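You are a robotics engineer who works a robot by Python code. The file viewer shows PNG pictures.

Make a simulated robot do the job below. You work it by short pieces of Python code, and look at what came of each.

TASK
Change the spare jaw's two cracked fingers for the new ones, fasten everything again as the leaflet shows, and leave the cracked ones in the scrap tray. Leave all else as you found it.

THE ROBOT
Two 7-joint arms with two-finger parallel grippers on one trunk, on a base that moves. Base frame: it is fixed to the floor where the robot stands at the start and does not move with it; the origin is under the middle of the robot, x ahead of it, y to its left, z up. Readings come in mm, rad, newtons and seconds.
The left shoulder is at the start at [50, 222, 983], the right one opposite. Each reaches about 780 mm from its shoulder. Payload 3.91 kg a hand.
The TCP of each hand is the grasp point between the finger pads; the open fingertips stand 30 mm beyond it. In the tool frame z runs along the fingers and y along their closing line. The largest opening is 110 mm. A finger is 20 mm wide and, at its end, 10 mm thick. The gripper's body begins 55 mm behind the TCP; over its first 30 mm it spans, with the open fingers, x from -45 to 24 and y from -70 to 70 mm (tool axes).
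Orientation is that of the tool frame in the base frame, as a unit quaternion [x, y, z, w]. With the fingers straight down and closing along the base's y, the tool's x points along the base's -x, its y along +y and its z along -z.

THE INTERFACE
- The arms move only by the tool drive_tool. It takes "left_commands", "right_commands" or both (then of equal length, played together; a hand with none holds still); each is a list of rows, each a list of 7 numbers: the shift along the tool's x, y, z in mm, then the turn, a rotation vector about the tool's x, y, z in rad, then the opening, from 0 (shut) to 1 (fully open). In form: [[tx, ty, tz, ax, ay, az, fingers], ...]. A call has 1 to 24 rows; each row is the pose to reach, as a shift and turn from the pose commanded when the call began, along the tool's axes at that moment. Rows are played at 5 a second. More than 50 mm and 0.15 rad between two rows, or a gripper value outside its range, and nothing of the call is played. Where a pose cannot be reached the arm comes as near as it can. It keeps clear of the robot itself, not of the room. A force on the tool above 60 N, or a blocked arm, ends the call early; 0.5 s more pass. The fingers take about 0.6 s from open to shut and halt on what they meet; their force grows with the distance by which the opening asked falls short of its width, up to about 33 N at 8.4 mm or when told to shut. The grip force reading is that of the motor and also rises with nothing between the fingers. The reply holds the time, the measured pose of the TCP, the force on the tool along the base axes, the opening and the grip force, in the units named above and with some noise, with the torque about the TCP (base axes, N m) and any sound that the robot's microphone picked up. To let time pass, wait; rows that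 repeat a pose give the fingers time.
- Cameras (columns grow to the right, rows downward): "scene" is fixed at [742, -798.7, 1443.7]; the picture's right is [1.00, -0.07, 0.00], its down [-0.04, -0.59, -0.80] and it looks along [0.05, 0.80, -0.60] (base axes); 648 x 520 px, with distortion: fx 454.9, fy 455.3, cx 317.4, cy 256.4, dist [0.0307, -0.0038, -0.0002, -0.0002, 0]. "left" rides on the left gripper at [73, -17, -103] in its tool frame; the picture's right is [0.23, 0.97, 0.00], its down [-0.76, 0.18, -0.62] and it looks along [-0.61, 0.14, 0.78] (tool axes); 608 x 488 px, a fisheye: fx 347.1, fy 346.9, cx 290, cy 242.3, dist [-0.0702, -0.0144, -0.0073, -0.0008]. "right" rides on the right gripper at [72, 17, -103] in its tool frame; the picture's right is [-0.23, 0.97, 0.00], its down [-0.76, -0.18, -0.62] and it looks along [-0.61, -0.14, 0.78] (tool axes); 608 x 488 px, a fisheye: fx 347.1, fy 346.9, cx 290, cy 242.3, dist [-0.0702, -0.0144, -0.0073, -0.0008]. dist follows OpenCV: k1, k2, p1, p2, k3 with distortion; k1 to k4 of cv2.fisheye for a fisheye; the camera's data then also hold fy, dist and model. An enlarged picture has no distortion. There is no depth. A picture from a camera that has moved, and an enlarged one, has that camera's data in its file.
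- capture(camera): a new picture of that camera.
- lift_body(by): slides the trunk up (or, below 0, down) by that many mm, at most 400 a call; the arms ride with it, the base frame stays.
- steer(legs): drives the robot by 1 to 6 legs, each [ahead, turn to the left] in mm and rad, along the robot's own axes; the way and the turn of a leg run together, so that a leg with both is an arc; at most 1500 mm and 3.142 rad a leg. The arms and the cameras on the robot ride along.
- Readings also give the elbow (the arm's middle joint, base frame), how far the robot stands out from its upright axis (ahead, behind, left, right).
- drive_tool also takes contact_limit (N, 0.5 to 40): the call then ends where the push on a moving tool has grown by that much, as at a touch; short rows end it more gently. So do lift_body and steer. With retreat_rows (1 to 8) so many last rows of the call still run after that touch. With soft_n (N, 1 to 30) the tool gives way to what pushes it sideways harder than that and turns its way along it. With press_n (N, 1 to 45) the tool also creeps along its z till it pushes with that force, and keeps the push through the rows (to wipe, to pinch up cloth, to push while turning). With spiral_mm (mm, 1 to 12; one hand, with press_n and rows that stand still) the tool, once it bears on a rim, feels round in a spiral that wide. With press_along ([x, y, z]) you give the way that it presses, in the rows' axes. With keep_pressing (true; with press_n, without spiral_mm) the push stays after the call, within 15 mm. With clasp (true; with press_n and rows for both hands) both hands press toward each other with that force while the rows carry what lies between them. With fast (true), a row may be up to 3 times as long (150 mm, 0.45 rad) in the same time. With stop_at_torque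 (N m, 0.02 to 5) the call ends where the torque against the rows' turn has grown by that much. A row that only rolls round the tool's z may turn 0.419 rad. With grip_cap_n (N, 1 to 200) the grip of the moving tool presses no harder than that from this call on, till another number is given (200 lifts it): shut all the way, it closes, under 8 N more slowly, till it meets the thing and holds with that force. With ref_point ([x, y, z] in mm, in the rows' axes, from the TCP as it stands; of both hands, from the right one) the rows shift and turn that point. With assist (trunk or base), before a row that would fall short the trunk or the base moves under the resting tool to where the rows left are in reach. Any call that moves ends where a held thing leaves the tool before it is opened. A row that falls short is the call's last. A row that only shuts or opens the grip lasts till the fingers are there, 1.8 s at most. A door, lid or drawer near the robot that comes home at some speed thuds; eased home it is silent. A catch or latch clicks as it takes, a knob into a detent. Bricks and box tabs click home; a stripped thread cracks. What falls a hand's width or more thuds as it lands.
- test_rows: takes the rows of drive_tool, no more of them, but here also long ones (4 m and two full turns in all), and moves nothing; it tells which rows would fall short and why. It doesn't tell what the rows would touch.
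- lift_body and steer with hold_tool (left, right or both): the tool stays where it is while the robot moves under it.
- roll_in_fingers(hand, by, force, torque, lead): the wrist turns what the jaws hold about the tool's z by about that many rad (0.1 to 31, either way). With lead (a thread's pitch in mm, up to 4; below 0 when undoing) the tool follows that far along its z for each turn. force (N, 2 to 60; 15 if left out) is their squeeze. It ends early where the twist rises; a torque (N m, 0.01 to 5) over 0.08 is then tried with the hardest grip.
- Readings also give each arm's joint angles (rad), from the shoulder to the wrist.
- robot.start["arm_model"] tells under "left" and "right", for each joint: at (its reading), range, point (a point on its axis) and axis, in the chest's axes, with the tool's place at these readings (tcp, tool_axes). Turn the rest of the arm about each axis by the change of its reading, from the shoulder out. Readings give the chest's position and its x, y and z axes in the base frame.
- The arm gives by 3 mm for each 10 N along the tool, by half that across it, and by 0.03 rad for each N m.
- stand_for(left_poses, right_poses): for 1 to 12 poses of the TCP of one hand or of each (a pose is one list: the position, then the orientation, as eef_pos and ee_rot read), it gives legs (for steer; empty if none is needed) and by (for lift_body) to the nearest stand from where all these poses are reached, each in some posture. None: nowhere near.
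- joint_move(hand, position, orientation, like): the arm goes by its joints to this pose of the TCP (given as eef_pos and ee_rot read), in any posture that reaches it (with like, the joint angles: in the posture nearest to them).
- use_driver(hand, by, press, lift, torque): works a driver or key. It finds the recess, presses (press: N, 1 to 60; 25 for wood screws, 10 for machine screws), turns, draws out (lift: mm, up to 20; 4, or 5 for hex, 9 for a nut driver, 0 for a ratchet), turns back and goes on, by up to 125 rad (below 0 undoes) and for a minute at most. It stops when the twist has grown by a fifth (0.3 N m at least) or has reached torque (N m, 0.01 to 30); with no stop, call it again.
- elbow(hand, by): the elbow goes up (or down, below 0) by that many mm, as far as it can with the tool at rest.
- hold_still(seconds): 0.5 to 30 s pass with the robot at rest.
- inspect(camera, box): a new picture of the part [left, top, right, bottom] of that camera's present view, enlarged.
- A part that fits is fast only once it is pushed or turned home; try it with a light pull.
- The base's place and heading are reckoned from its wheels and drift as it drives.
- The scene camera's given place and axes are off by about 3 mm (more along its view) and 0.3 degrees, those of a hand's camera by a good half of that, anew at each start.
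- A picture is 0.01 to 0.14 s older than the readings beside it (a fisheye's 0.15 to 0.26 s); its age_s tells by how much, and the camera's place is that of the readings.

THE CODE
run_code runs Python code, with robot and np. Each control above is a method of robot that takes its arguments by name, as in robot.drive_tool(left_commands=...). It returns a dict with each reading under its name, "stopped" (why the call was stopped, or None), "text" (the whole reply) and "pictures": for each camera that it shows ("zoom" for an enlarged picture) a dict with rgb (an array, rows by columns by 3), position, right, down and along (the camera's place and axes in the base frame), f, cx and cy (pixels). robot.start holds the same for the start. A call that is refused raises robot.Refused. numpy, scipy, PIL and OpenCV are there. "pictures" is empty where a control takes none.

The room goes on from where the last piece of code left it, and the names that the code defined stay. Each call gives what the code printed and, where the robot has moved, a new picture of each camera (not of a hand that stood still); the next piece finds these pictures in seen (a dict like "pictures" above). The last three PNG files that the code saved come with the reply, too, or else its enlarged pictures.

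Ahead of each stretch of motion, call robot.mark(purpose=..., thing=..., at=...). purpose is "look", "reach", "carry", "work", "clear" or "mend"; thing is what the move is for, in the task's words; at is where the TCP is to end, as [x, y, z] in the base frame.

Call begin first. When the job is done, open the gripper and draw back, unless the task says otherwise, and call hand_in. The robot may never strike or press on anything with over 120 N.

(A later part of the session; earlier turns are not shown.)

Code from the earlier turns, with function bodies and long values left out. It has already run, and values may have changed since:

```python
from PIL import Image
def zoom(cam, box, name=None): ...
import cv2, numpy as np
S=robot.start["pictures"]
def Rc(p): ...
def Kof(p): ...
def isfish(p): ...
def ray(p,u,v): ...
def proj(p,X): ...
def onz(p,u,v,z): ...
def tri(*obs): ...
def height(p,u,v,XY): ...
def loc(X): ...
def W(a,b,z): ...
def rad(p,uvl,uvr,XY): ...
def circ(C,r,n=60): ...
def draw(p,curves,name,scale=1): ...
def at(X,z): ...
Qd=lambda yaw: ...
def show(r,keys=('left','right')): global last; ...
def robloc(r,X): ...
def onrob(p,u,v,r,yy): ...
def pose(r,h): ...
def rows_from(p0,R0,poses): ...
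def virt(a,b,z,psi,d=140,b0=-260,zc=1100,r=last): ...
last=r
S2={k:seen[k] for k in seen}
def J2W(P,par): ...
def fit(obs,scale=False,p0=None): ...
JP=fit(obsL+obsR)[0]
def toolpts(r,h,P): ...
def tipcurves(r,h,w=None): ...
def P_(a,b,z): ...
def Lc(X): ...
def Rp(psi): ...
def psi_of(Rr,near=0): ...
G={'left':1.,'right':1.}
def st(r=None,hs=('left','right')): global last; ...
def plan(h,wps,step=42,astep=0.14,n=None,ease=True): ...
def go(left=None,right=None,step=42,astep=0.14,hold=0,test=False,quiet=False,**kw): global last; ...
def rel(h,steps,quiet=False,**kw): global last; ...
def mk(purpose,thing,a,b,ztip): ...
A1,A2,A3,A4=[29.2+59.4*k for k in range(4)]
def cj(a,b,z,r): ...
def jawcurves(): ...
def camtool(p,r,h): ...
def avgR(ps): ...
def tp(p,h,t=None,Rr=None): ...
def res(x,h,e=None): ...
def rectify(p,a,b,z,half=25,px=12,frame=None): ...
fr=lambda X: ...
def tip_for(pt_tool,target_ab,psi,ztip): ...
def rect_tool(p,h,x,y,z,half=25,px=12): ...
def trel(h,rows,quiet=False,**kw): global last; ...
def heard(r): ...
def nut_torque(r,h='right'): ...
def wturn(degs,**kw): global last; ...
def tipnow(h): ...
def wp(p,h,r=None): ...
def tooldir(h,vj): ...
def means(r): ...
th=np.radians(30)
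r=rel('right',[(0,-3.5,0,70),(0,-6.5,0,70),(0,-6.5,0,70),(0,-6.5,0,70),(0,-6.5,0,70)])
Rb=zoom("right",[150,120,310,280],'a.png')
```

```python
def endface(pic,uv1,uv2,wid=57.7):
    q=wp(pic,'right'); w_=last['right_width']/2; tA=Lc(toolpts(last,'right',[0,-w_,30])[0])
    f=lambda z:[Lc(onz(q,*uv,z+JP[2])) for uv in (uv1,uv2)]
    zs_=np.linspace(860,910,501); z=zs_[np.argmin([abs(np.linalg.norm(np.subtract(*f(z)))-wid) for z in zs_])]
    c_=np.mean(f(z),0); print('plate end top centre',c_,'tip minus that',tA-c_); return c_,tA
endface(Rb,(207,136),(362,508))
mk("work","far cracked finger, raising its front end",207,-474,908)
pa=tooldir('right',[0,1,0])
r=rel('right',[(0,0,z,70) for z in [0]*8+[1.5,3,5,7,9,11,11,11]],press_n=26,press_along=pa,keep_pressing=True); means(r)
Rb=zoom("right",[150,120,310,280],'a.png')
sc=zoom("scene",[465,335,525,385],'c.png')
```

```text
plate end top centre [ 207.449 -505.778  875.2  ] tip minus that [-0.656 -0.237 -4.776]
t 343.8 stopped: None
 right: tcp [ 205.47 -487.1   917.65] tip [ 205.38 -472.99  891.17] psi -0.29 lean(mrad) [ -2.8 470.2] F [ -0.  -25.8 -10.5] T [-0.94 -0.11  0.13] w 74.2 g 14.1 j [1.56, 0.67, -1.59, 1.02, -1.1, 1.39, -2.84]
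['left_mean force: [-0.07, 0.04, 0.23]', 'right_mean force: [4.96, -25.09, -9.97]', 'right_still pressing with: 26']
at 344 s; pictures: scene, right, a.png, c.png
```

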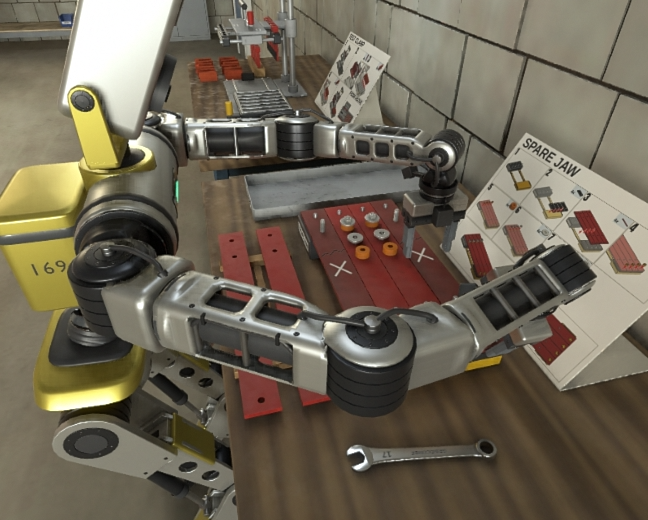

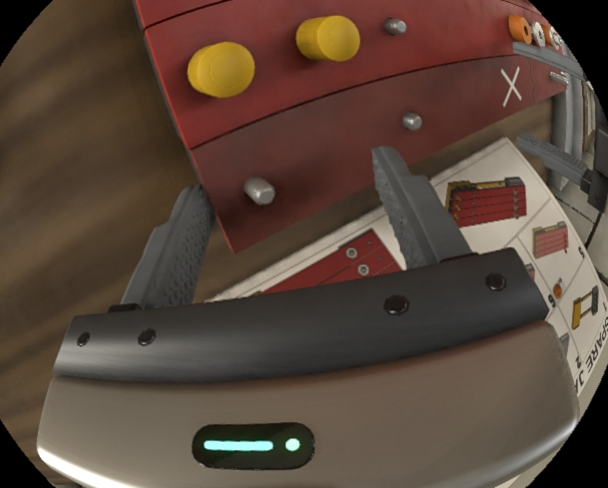

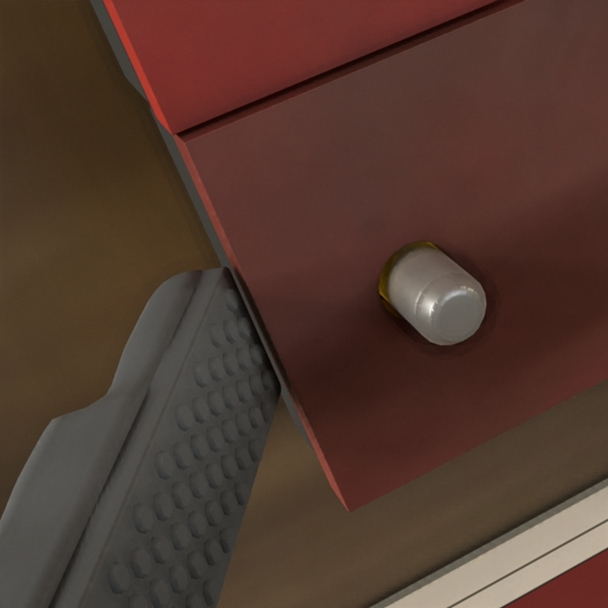

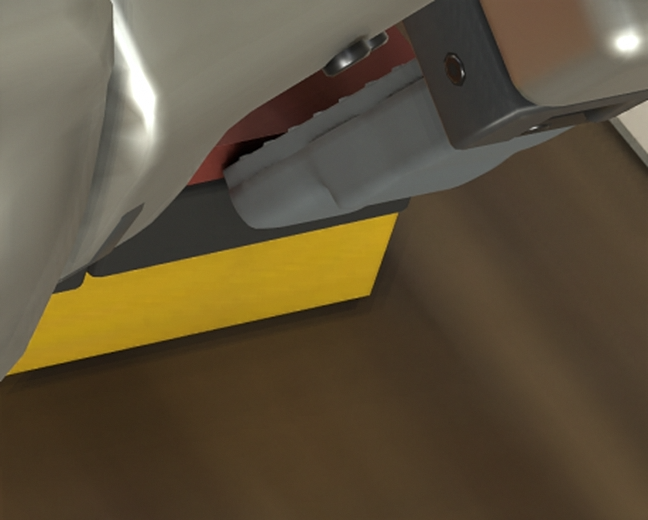

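```python
r=rel('right',[(0,0,z,70) for z in (2,4.5,7,9.5,12,14.5,17,17,17)],press_n=26,press_along=tooldir('right',[0,1,0]),keep_pressing=True); means(r)
Rb=zoom("right",[150,120,310,280],'a.png')
sc=zoom("scene",[385,205,465,285],'c.png')
Lb=zoom("left",[140,0,440,300])
im,f_=rect_tool(Lb,'left',10,0,30+tipnow('left')[2]-885.5,half=60,px=6); Image.fromarray(im).save('b.png'); st(r,['left'])
```

```text
t 345.8 stopped: None
 right: tcp [ 207.43 -486.96  935.45] tip [ 207.28 -472.8   909.  ] psi -0.15 lean(mrad) [ -5. 472.] F [  0.1 -25.8  -8.8] T [-0.97 -0.07  0.14] w 74.2 g 13.0 j [1.59, 0.67, -1.58, 1.02, -1.1, 1.42, -2.83]
['left_mean force: [-0.28, -0.21, -0.05]', 'right_mean force: [3.97, -25.22, -8.74]', 'right_still pressing with: 26']
t 345.8 stopped: None
 left: tcp [ 208.02 -254.57  923.95] tip [ 207.97 -254.61  893.95] psi 269.93 lean(mrad) [-1.5 -1.3] F [0.5 1.1 0.2] T [-0.02  0.02  0.  ] w 74.9 g 0.1 j [1.53, -0.05, -1.38, 0.7, -1.74, 1.66, 2.32]
at 346 s; pictures: scene, right, a.png, c.png, b.png
```

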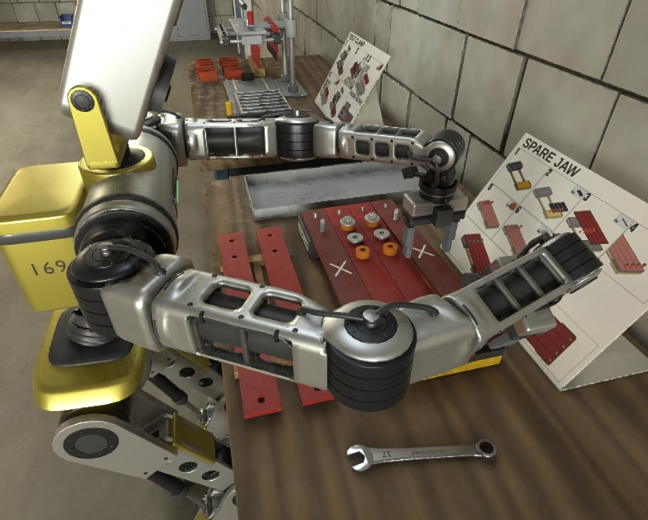

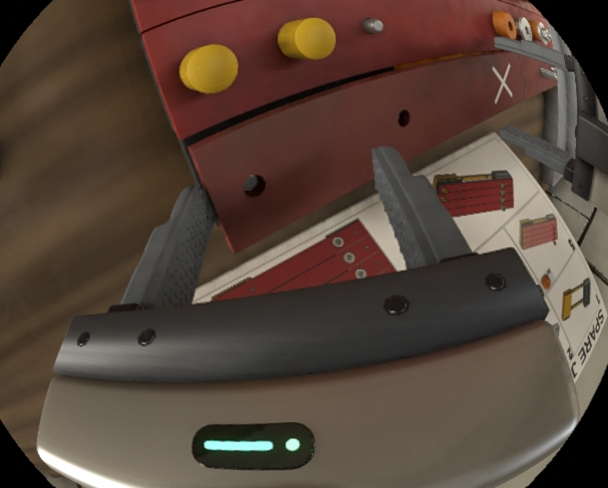

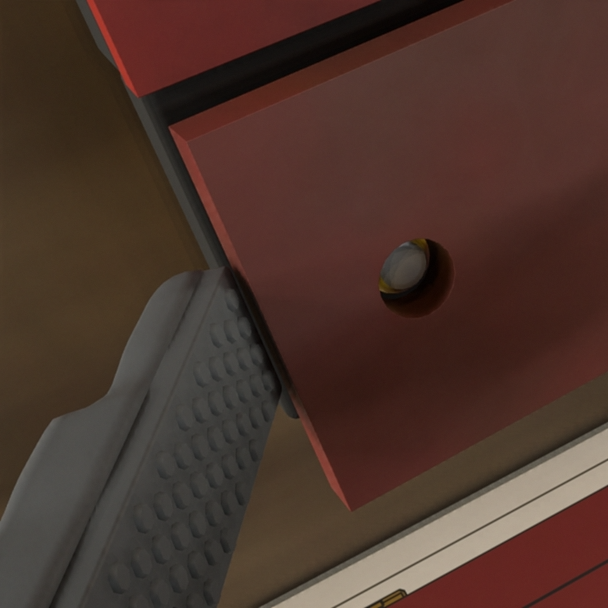

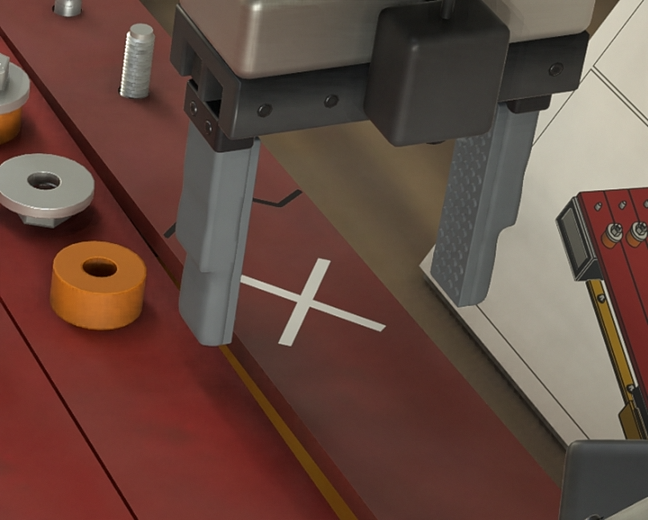

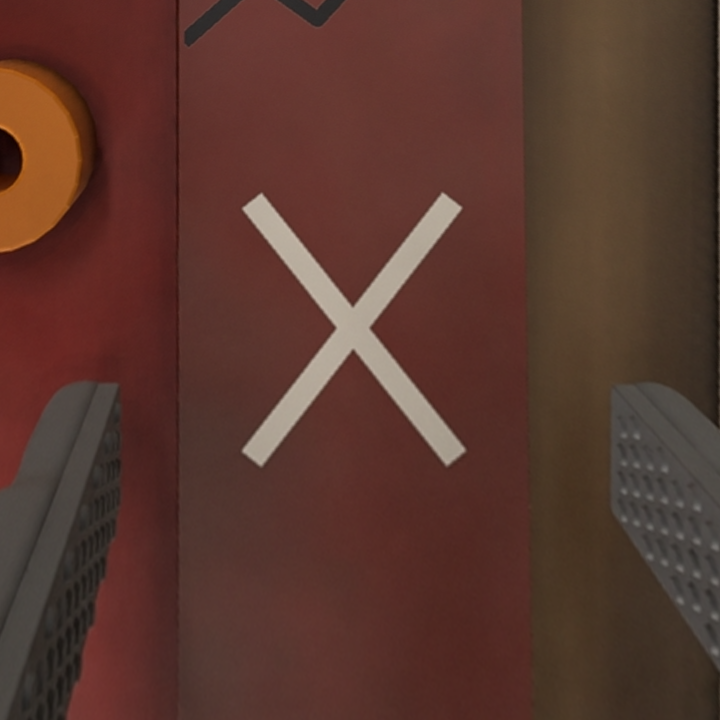

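```python
mk("reach","far cracked finger",206.8,-253,878)
r=trel('left',[(1.3,-1.1,6,-0.003,70),(1.3,-1.1,12,-0.003,66),(1.3,-1.1,15.8,-0.003,64),(1.3,-1.1,15.8,-0.003,64)],quiet=True); st(r,['left'])
if r['left_force'][2]<3:
    r=trel('left',[(0,0,0,0,0)],grip_cap_n=200,quiet=True)
    mk("carry","far cracked finger",206.8,-253,880)
    r=rel('left',[(0,0,z,0) for z in (2,4,6,7.5,7.5,7.5,7.5)],quiet=True); st(r); means(r)
sc=zoom("scene",[385,205,465,285],'c.png')
```

```text
t 348.1 stopped: None
 left: tcp [ 207.38 -252.61  908.05] tip [ 207.51 -252.58  878.05] psi 269.93 lean(mrad) [4.4 1. ] F [ 0.2 -0.1 -1.2] T [ 0.03 -0.01  0.  ] w 64.3 g 0.1 j [1.5, -0.03, -1.4, 0.74, -1.75, 1.64, 2.33]
t 350.5 stopped: None
 left: tcp [ 207.36 -252.71  910.65] tip [ 207.43 -252.89  880.65] psi 270.09 lean(mrad) [ 2.3 -5.9] F [ -1.3   2.5 -16.3] T [-0.2  -0.09  0.12] w 57.6 g 32.7 j [1.51, -0.02, -1.39, 0.74, -1.74, 1.64, 2.33]
 right: tcp [ 206.66 -486.2   939.65] tip [ 206.62 -472.1   913.17] psi -0.21 lean(mrad) [ -1.4 470. ] F [  0.2 -26.1  -1.4] T [-1.09 -0.03  0.18] w 73.5 g 11.4 j [1.59, 0.67, -1.58, 1.02, -1.1, 1.43, -2.83]
['left_mean force: [-0.92, 0.9, -14.94]', 'right_mean force: [4.96, -25.54, -1.43]', 'right_still pressing with: 26']
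at 351 s; pictures: scene, right, left, c.png
```

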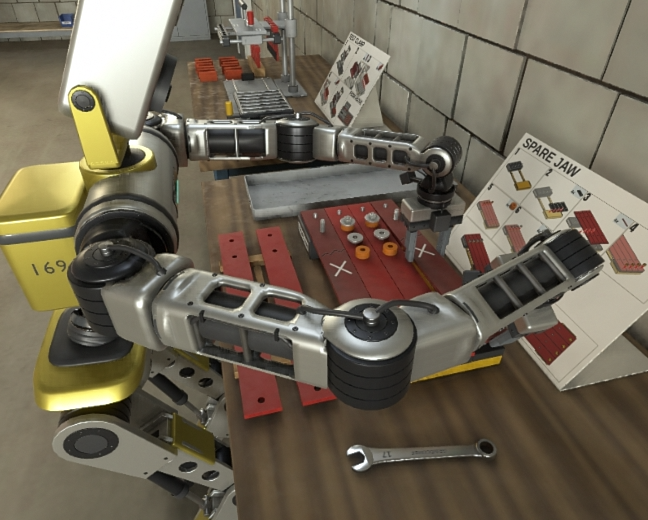

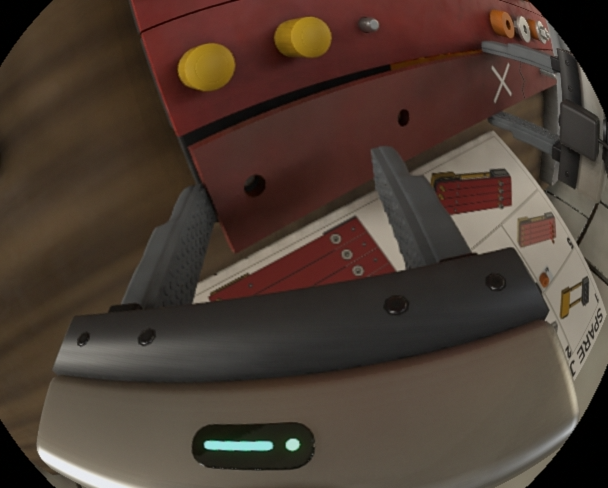

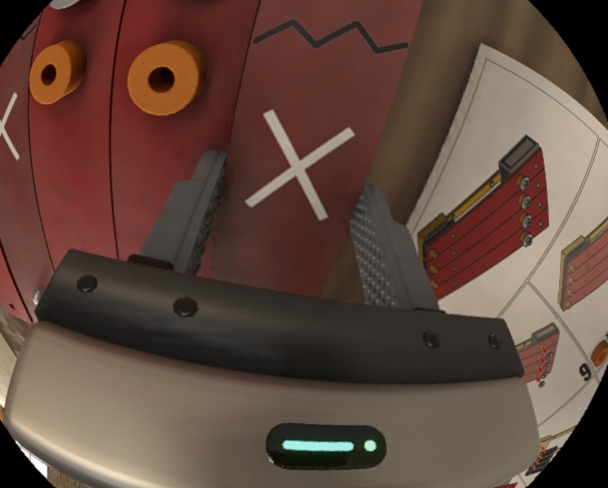

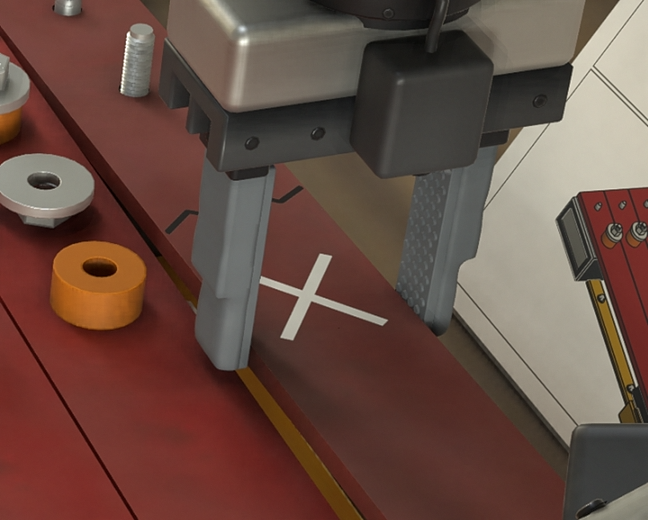

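```python
mk("clear","far cracked finger's end",207,-520,915)
r=rel('right',[(0,-b,z,70) for b,z in ((4,0),(9,0),(14,0),(19,0),(25,0),(36,2),(52,6))],quiet=True); st(r); means(r)
mk("carry","far cracked finger",206.8,-253,900)
r=rel('left',[(0,-0.3,z,0) for z in (2,4,7,10,13,13,13)],contact_limit=8); means(r)
sc=zoom("scene",[385,195,465,275],'c.png')
```

```text
t 353.0 stopped: None
 left: tcp [ 206.31 -251.8   910.25] tip [ 206.35 -251.84  880.25] psi 269.93 lean(mrad) [ 1.3 -1.5] F [  0.7  -3.3 -16.8] T [ 0.06 -0.    0.02] w 57.6 g 33.2 j [1.51, -0.03, -1.4, 0.74, -1.74, 1.64, 2.33]
 right: tcp [ 208.07 -524.75  945.65] tip [ 208.03 -509.35  919.91] psi 0.27 lean(mrad) [ -1.3 513.3] F [-0.   0.5  0.3] T [ 0.01 -0.01 -0.02] w 70.1 g 0.1 j [1.58, 0.71, -1.54, 0.93, -1.06, 1.49, -2.95]
[]
t 354.6 stopped: None
 left: tcp [ 204.98 -251.85  923.45] tip [ 205.   -252.06  893.45] psi 269.93 lean(mrad) [ 0.7 -7.2] F [  0.2  -3.4 -18.8] T [-0.17 -0.01 -0.01] w 57.6 g 33.4 j [1.53, -0.03, -1.38, 0.74, -1.74, 1.66, 2.34]
['left_mean force: [0.48, -3.1, -18.72]', 'right_mean force: [0.49, 0.22, -0.09]']
at 355 s; pictures: scene, right, left, c.png
```

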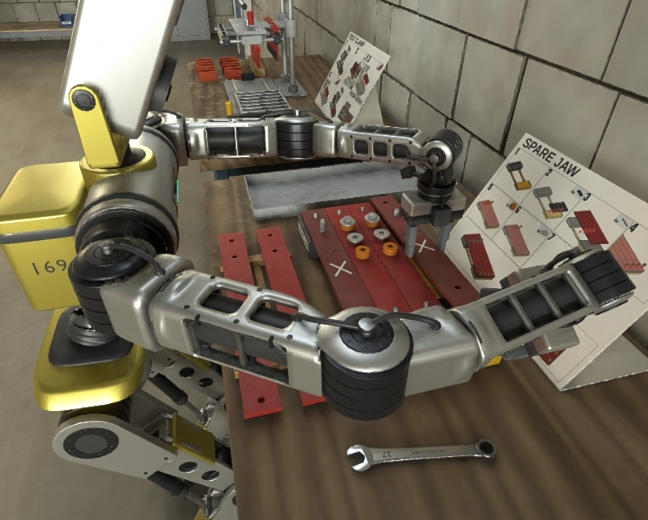

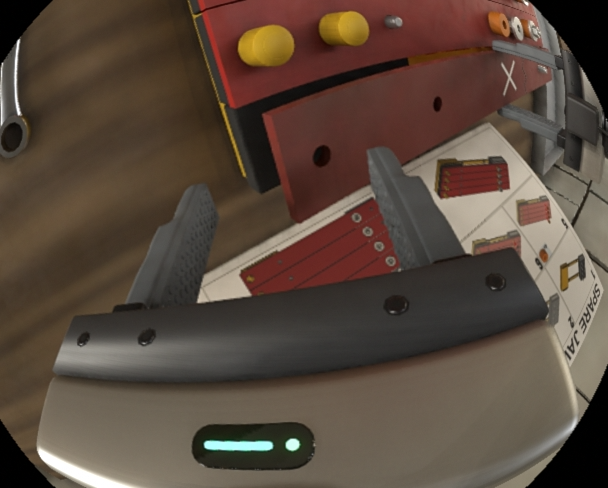

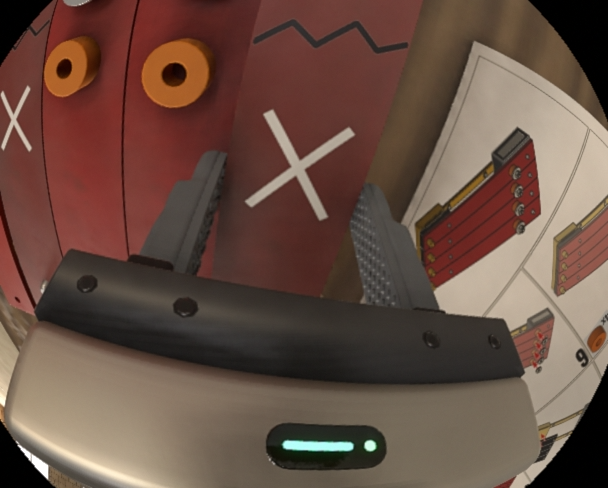

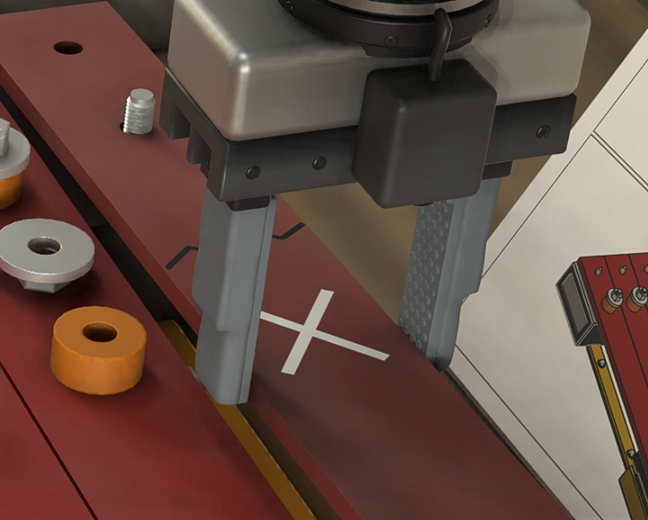

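```python
mk("reach","near cracked finger's end",A1,-487,900)
r=go(right=[(150,-512,924,0,70,(th,0,0)),(60,-500,915,0,70,(th,0,0)),(A1,-487,900,0,70,(th,0,0))],step=35)
mk("carry","far cracked finger",206,-253,935)
r=rel('left',[(0,-1.3,z,0) for z in (1,4,8,12,16,20,25,30)],contact_limit=8); means(r)
sc=zoom("scene",[380,180,500,380],'c.png')
```

```text
t 356.4 stopped: None
 right: tcp [  29.17 -501.97  925.85] tip [  29.18 -486.9   899.91] psi 0.13 lean(mrad) [  0.2 502.4] F [ 0.2 -0.   0.6] T [0.   0.02 0.01] w 70.1 g 0.1 j [1.55, 1.27, -1.57, 1.95, -1.16, 1.24, -2.55]
t 359.1 stopped: None
 left: tcp [ 206.8  -253.52  958.95] tip [ 206.8  -253.44  928.95] psi 269.93 lean(mrad) [0.3 2.8] F [ -0.2  -0.5 -17.2] T [0.03 0.   0.02] w 57.6 g 33.1 j [1.59, -0.05, -1.36, 0.7, -1.71, 1.72, 2.32]
[]
at 359 s; pictures: scene, right, left, c.png
```

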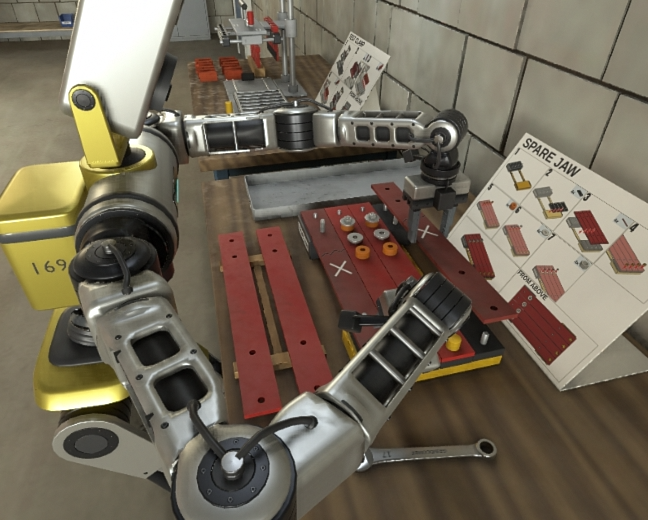

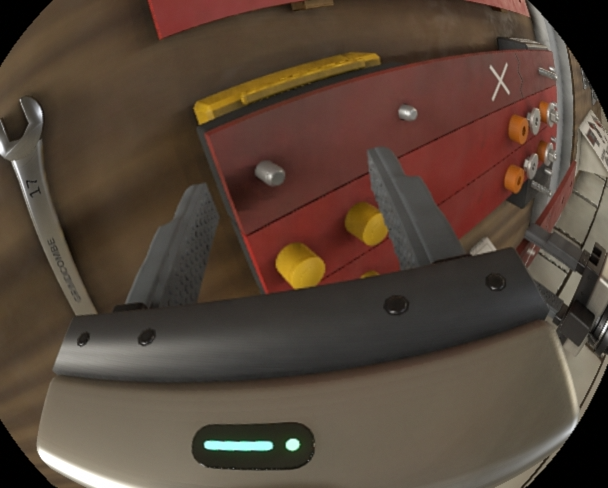

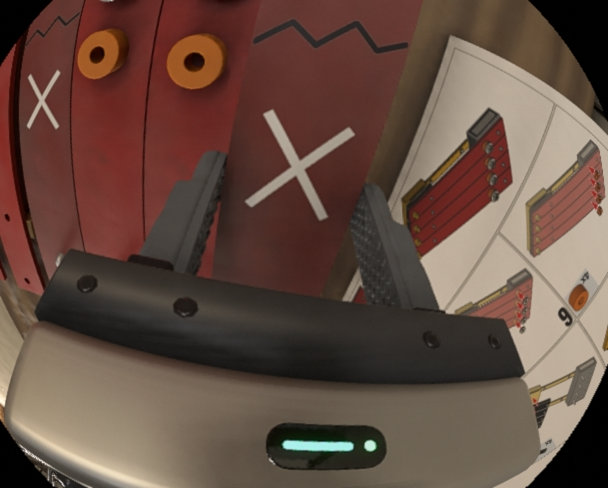

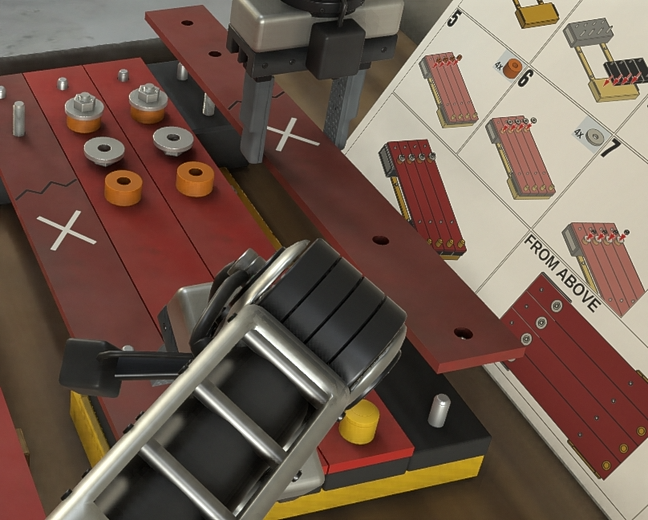

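```python
def S2J(p,u,v,z):  # scene picture -> jaw frame, at jaw-frame height z
    return loc(onz(p,u,v,z))
def onb(p,u,v,b):
    o,d=ray(p,u,v); l0=loc(o); l1=loc(o+d)-l0; return l0+l1*(b-l0[1])/l1[1]
print([onb(sc,*uv,b).round(1) for uv,b in (((187,22),-33.1),((214,54),-98),((381,240),-386),((463,333),-486))])
l=S2['left']
for z in (845,850,855):
    print(z,[Lc(onz(l,*uv,z+JP[2])).round(0) for uv in [(425,34),(522,85),(328,296)]],[loc(onz(S['scene'],*uv,z)).round(0) for uv in [(254,208),(245,176),(457,183),(427,155)]])
```

```text
[array([206.2, -33.1, 924.7]), array([205.8, -98. , 926.8]), array([ 207.1, -386. ,  940.3]), array([ 207. , -486. ,  944.5])]
845 [array([-101.,   66.,  845.]), array([-106.,  274.,  845.]), array([446.,  72., 845.])] [array([-103.,   92.,  845.]), array([-102.,  279.,  845.]), array([470.,  86., 845.]), array([471., 280., 845.])]
850 [array([-100.,   64.,  850.]), array([-106.,  270.,  850.]), array([441.,  70., 850.])] [array([-104.,   83.,  850.]), array([-103.,  269.,  850.]), array([464.,  77., 850.]), array([465., 270., 850.])]
855 [array([-100.,   62.,  855.]), array([-105.,  266.,  855.]), array([436.,  68., 855.])] [array([-104.,   75.,  855.]), array([-104.,  259.,  855.]), array([459.,  68., 855.]), array([460., 260., 855.])]
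at 359 s; pictures: none, as the robot has not moved
```

```python
def lv(psi,psi0,t): 
    d=np.radians(psi-psi0); return (t*np.cos(d),t*np.sin(d),0)
tl=0.0437
G['left']=0
w=[(203,-170,945,270,0,lv(270,270,tl*0.6)),(192,-30,948,252,0,lv(252,270,tl)),(182,120,935,205,0,lv(205,270,tl)),(179,203,895,180,0,lv(180,270,tl)),(179,205,850,180,0,lv(180,270,tl))]
go(left=w,test=True,step=30,astep=0.11)
mk("carry","far cracked finger to the scrap tray",179,205,824)
r=go(left=w,step=30,astep=0.11,hold=2)
sc=zoom("scene",[235,120,470,235],'c.png')
Lb=zoom("left",[60,0,540,300],'a.png')
```

```text
22 rows; every row is in reach
t 364.6 stopped: None
 left: tcp [173.05 205.3  877.15] tip [174.21 204.89 847.18] psi 180.14 lean(mrad) [ 38.9 -13.7] F [ -0.2  -0.5 -17.4] T [-0.02  0.01  0.  ] w 57.6 g 33.0 j [1.4, 0.94, -1.36, 0.97, -1.68, 1.53, 0.02]
at 365 s; pictures: scene, left, c.png, a.png
```

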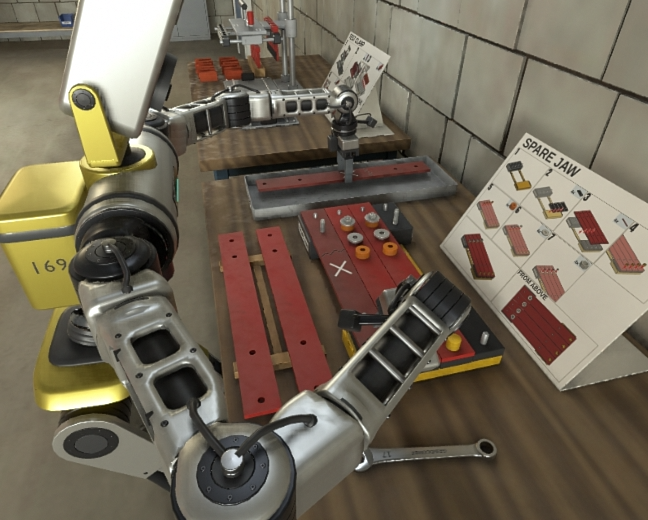

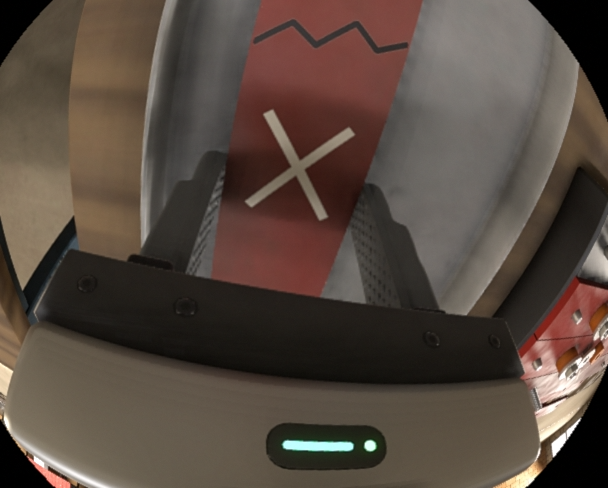

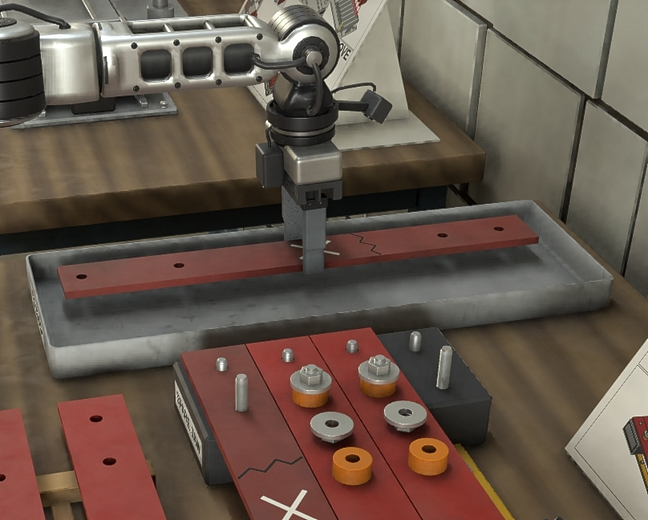

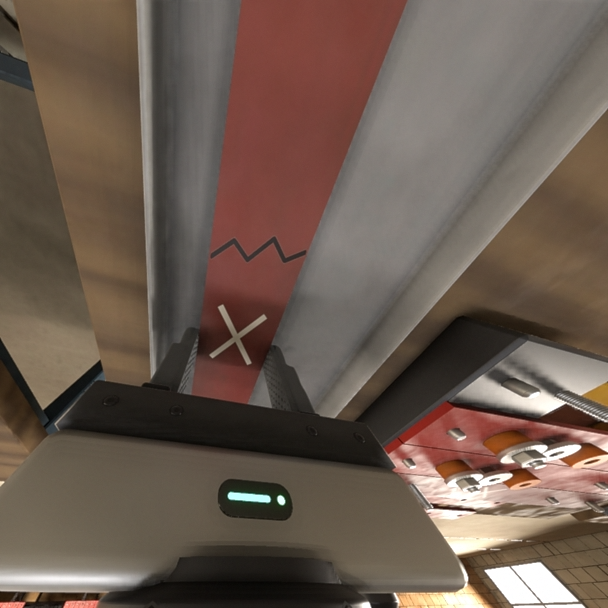

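```python
r=rel('left',[(3,0,-z,0,(0.012,0,0)) for z in (6,12,18,22,25,28,31,34,37)],contact_limit=16); means(r)
sc=zoom("scene",[235,120,470,235],'c.png')
```

```text
t 367.1 stopped: stopped in row 9 (left hand): the force on the tool changed by as much as was asked; the commanded pose now lies on the row's line, as far along as the tool got
 left: tcp [179.31 204.51 852.05] tip [180.51 204.52 822.08] psi 180.24 lean(mrad) [40.2  0.3] F [  1.1   1.  -14. ] T [ 0.02 -0.01 -0.03] w 57.6 g 32.4 j [1.36, 0.91, -1.37, 0.92, -1.7, 1.48, 0.01]
[]
at 367 s; pictures: scene, left, c.png
```

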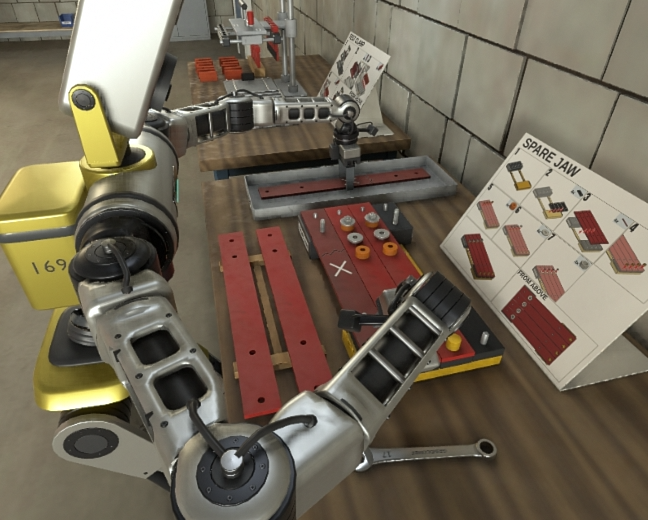

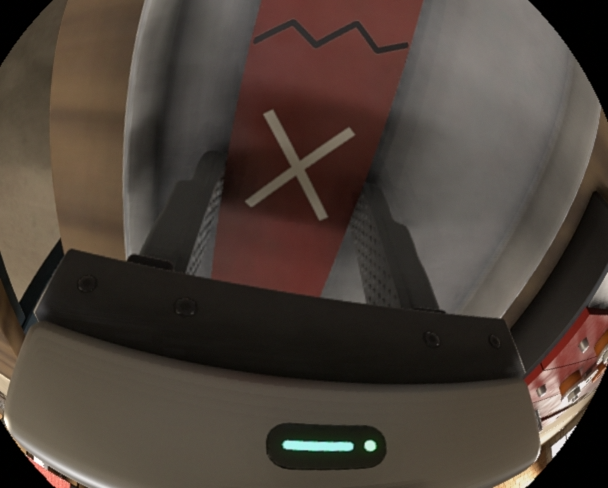

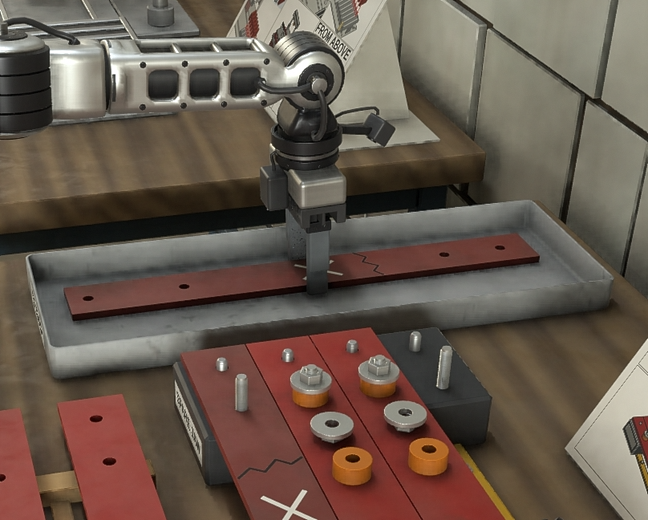

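```python
mk("clear","far cracked finger",179,205,880)
r=rel('left',[(0,0,-4,0),(0,0,-4,68)],quiet=True)
mk("reach","near cracked finger",A1,-253,897)
wl=[(179,204,875,180,70),(130,60,945,155,76),(50,-170,940,105,76),(A1,-253,897,90,76)]
wr=[(A1,-482,888,0,70,(th,0,0))]
go(left=wl,test=True)
r=go(left=wl,right=wr,step=42,hold=2)
Rb=zoom("right",[150,120,310,280],'a.png')
```

```text
15 rows; every row is in reach
t 372.0 stopped: None
 left: tcp [  32.46 -251.67  919.35] tip [  32.34 -251.61  889.35] psi 90.25 lean(mrad) [-4.1  1.8] F [ 0.7 -0.3 -0.2] T [-0.03  0.04  0.  ] w 75.6 g 0.0 j [1.51, 0.3, -1.48, 1.74, -1.61, 1.66, -0.12]
 right: tcp [  30.89 -496.7   913.45] tip [  30.9  -481.58  887.54] psi 0.13 lean(mrad) [  0.4 504.1] F [ 0.2 -0.5 -1.1] T [-0.04  0.01 -0.01] w 70.1 g 0.1 j [1.51, 1.25, -1.58, 1.94, -1.18, 1.2, -2.56]
at 372 s; pictures: scene, right, left, a.png
```

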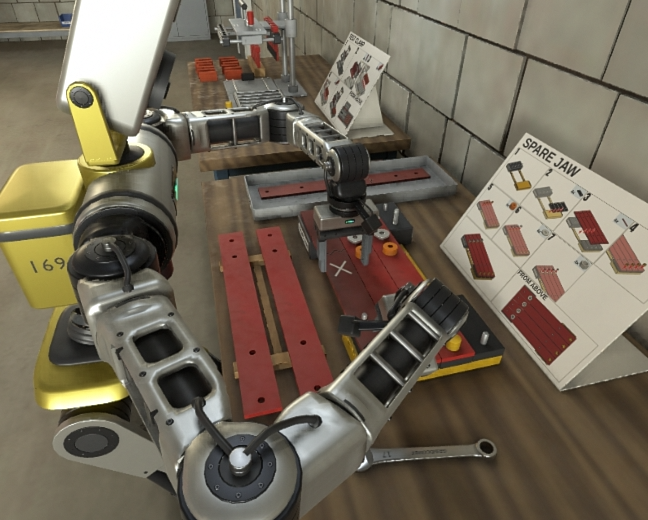

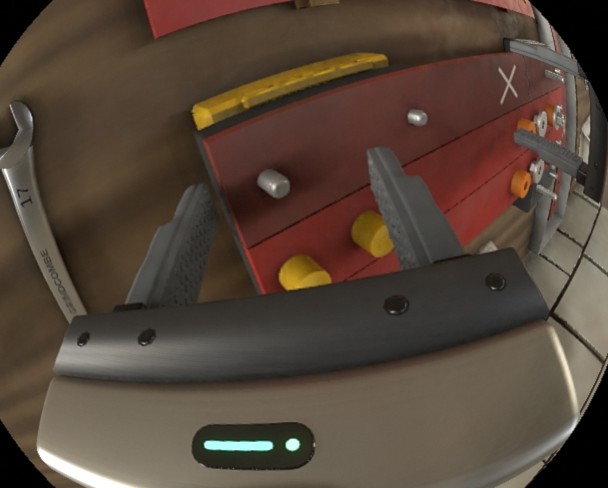

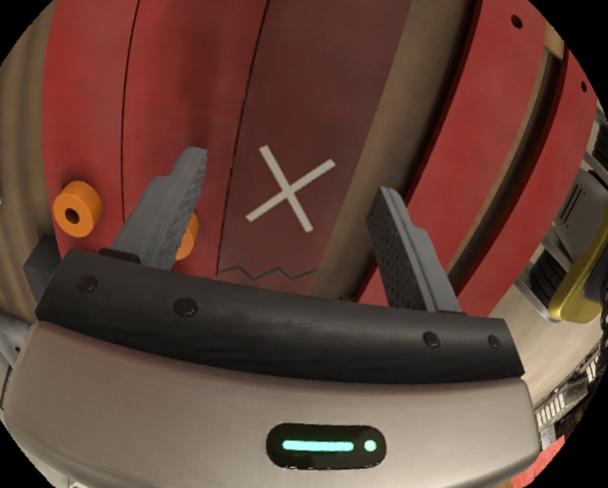

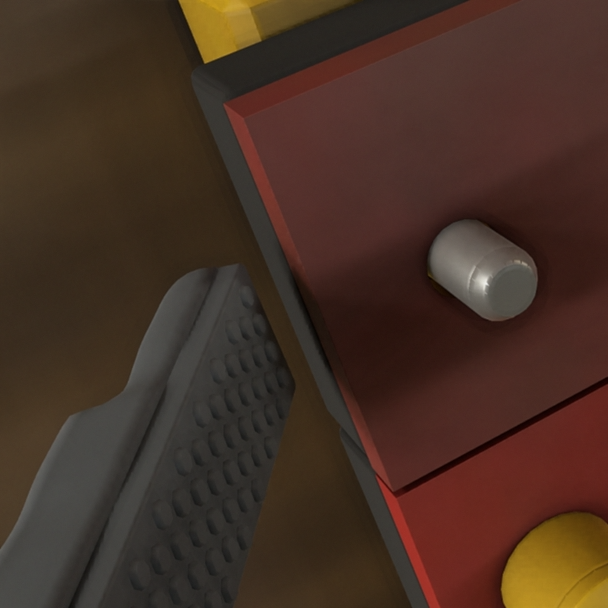

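```python
c_,tA=endface(Rb,(245,119),(393,491))
d=c_+np.array([0,-0.3,-4.8])-tA; print(d)
mk("work","near cracked finger, raising its front end",A1,-474,908)
r=rel('right',[(d[0],d[1]*0.5,d[2],70),(d[0],d[1],d[2],70),(d[0],d[1],d[2],70),(d[0],d[1],d[2],70)])
Rb=zoom("right",[150,120,310,280],'a.png')
```

```text
plate end top centre [  31.536 -506.619  874.7  ] tip minus that [-0.539 -5.232 -4.826]
[0.539 4.932 0.026]
t 372.9 stopped: None
 right: tcp [  32.56 -492.74  914.05] tip [  32.57 -477.62  888.14] psi 0.13 lean(mrad) [  0.4 504.1] F [-0.3  0.8  0. ] T [ 0.04 -0.01  0.  ] w 70.1 g 0.0 j [1.51, 1.24, -1.58, 1.94, -1.18, 1.2, -2.55]
at 373 s; pictures: scene, right, a.png
```

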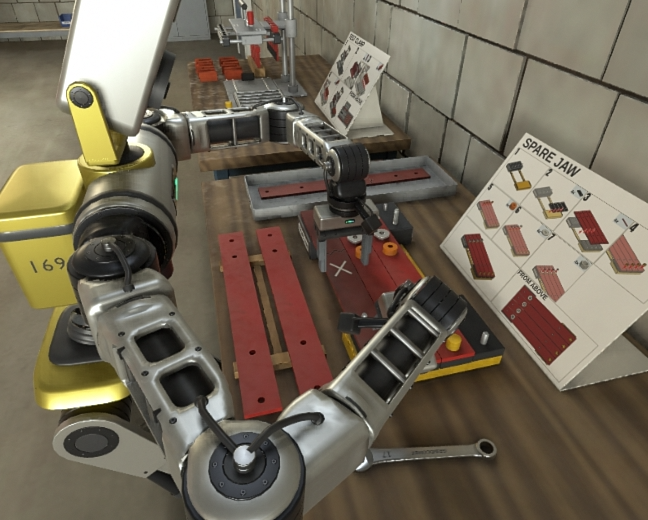

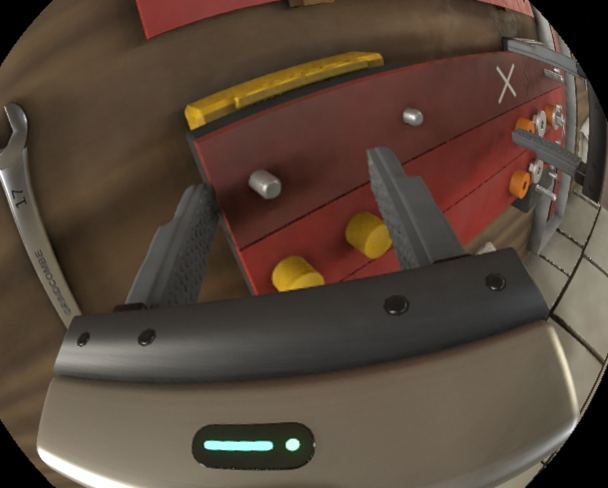

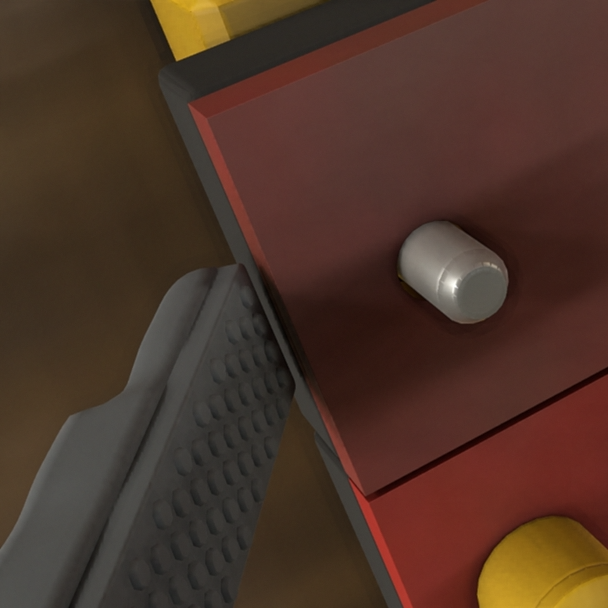

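```python
endface(Rb,(209,119),(363,496))
r=rel('right',[(0,0,z,70) for z in [0]*9+[1.5,3,5,7,9,11.5,14,16.5,19,21.5,24,26,26,26]],press_n=26,press_along=tooldir('right',[0,1,0]),keep_pressing=True); means(r)
Rb=zoom("right",[150,120,310,280],'a.png')
Lb=zoom("left",[140,0,440,300]); zz=30+tipnow('left')[2]-886.5
im,f_=rect_tool(Lb,'left',10,0,zz,half=60,px=6); Image.fromarray(im).save('b.png'); st(r,['left']); print(zz)
sc=zoom("scene",[296,200,396,300],'c.png')
```

```text
plate end top centre [  31.742 -506.713  874.9  ] tip minus that [ 0.926 -1.181 -4.426]
t 377.9 stopped: None
 right: tcp [  31.18 -487.7   934.75] tip [  30.99 -473.75  908.19] psi -0.04 lean(mrad) [ -6.2 464.8] F [  0.2 -25.7  -9. ] T [-0.95 -0.03  0.13] w 74.3 g 12.8 j [1.56, 1.21, -1.55, 1.96, -1.2, 1.27, -2.45]
['left_mean force: [0.15, 0.16, -0.12]', 'right_mean force: [4.13, -25.52, -8.8]', 'right_still pressing with: 26']
t 377.9 stopped: None
 left: tcp [  32.02 -252.91  920.15] tip [  31.9  -252.85  890.15] psi 90.25 lean(mrad) [-4.1  1.8] F [ 0.4  0.3 -0.1] T [-0.02  0.   -0.04] w 75.6 g 0.3 j [1.51, 0.3, -1.48, 1.74, -1.61, 1.66, -0.12]
33.651150012475796
at 378 s; pictures: scene, right, a.png, b.png, c.png
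```

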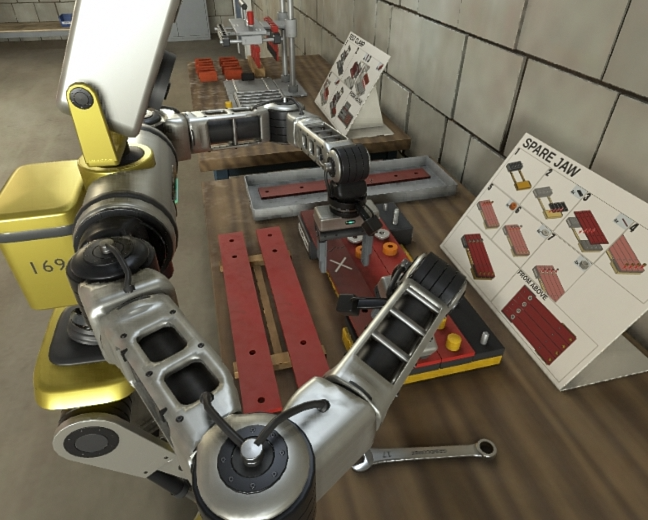

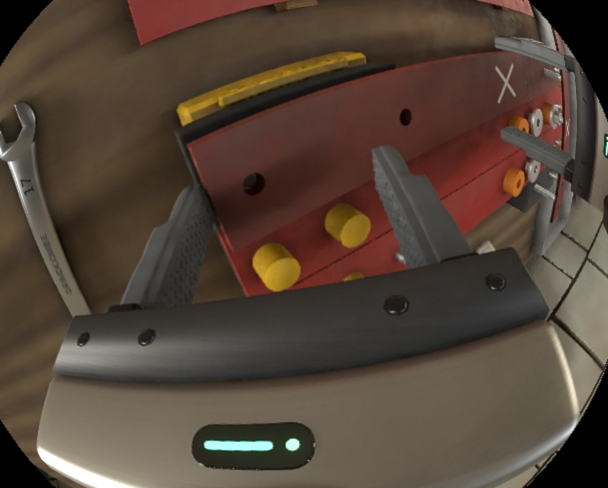

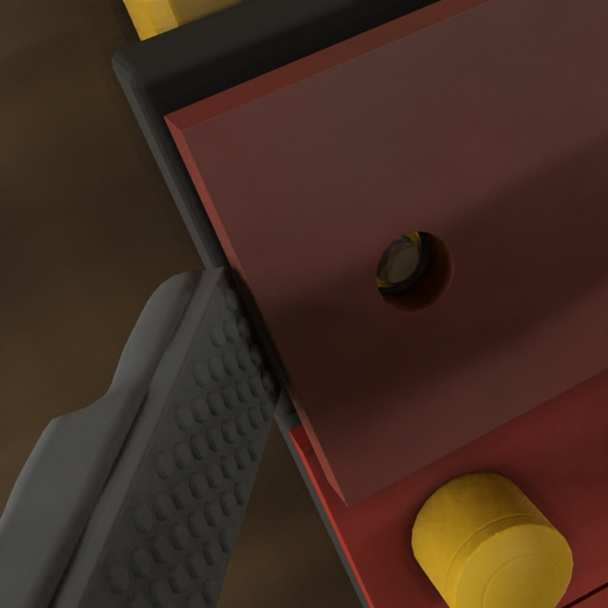

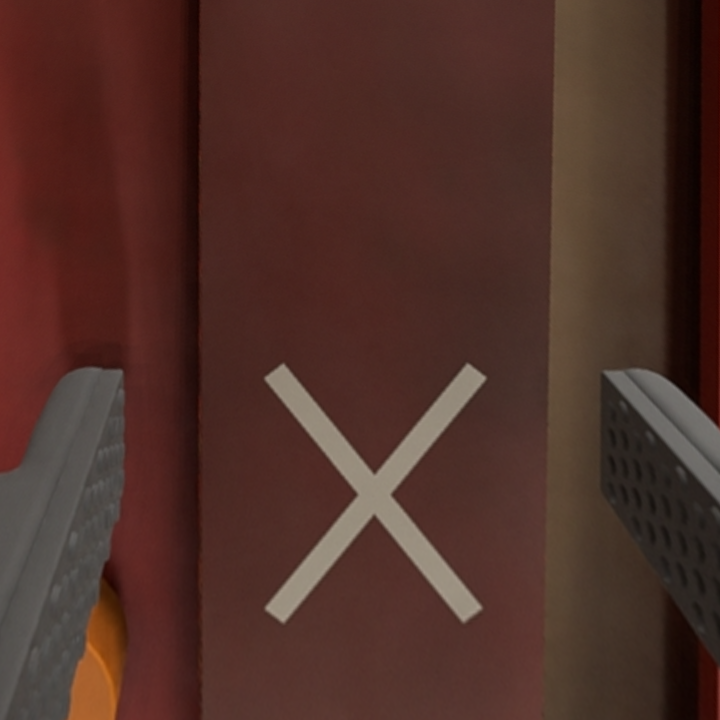

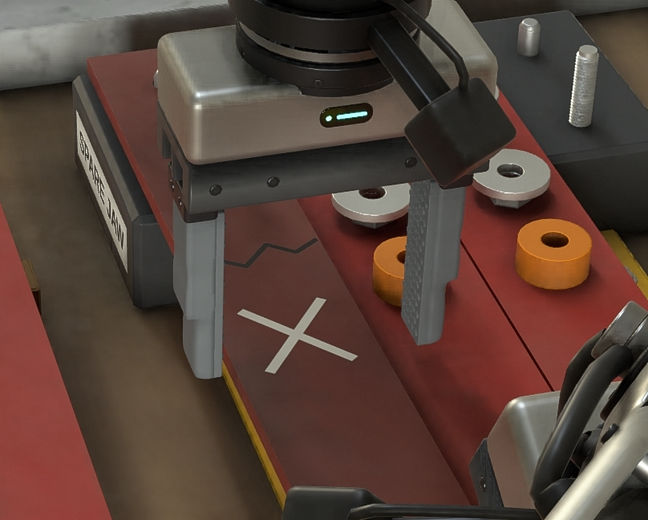

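```python
mk("reach","near cracked finger",A1,-253,878)
r=trel('left',[(1.5,2.4,5,0,70),(1.5,2.4,10,0,66),(1.5,2.4,12.2,0,64),(1.5,2.4,12.2,0,64)],quiet=True); st(r,['left'])
if r['left_force'][2]<3:
    r=trel('left',[(0,0,0,0,0)],quiet=True)
    mk("carry","near cracked finger",A1,-253,880)
    r=rel('left',[(0,0,z,0) for z in (2,4,6,7.5,7.5,7.5)],quiet=True); st(r); means(r)
    if r['left_force'][2]<-11:
        mk("clear","near cracked finger's end",A1,-570,925)
        r=rel('right',[(0,-b,z,70) for b,z in ((4,0),(9,0),(14,0),(19,0),(26,0),(42,2),(70,8),(98,14),(110,16))],quiet=True); st(r)
```

```text
t 380.1 stopped: None
 left: tcp [  28.76 -252.39  906.05] tip [  28.52 -252.28  876.05] psi 90.25 lean(mrad) [-8.2  3.6] F [0.3 0.1 0.4] T [ 0.02 -0.02 -0.05] w 63.7 g 0.0 j [1.49, 0.3, -1.49, 1.76, -1.63, 1.64, -0.11]
t 382.1 stopped: None
 left: tcp [  30.17 -251.94  907.55] tip [  30.12 -251.98  877.55] psi 90.25 lean(mrad) [-1.5 -1.3] F [  5.3  -1.2 -14.4] T [-0.25 -0.08  0.01] w 57.7 g 32.6 j [1.49, 0.31, -1.49, 1.76, -1.63, 1.63, -0.11]
 right: tcp [  32.51 -487.65  938.05] tip [  32.39 -473.92  911.37] psi -0.29 lean(mrad) [ -4.1 457.4] F [ -3.3 -25.9  -1.5] T [-1.14  0.09  0.16] w 74.0 g 11.9 j [1.57, 1.21, -1.54, 1.96, -1.2, 1.28, -2.44]
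['left_mean force: [4.22, 0.44, -14.15]', 'right_mean force: [2.71, -26.72, -1.45]', 'right_still pressing with: 26']
t 385.0 stopped: None
 left: tcp [  27.94 -251.93  907.45] tip [  27.77 -251.91  877.45] psi 89.77 lean(mrad) [-5.6  0.5] F [  1.3  -4.2 -14.9] T [-0.12 -0.03 -0.21] w 57.7 g 32.9 j [1.49, 0.3, -1.49, 1.76, -1.63, 1.64, -0.11]
 right: tcp [  31.37 -583.42  953.05] tip [  31.4  -568.41  927.08] psi -0.10 lean(mrad) [  1.1 500.4] F [-0.2 -0.4 -0.3] T [ 0.02 -0.04 -0.01] w 70.2 g 0.0 j [1.53, 1.38, -1.48, 1.78, -1.08, 1.43, -2.77]
at 385 s; pictures: scene, right, left
```

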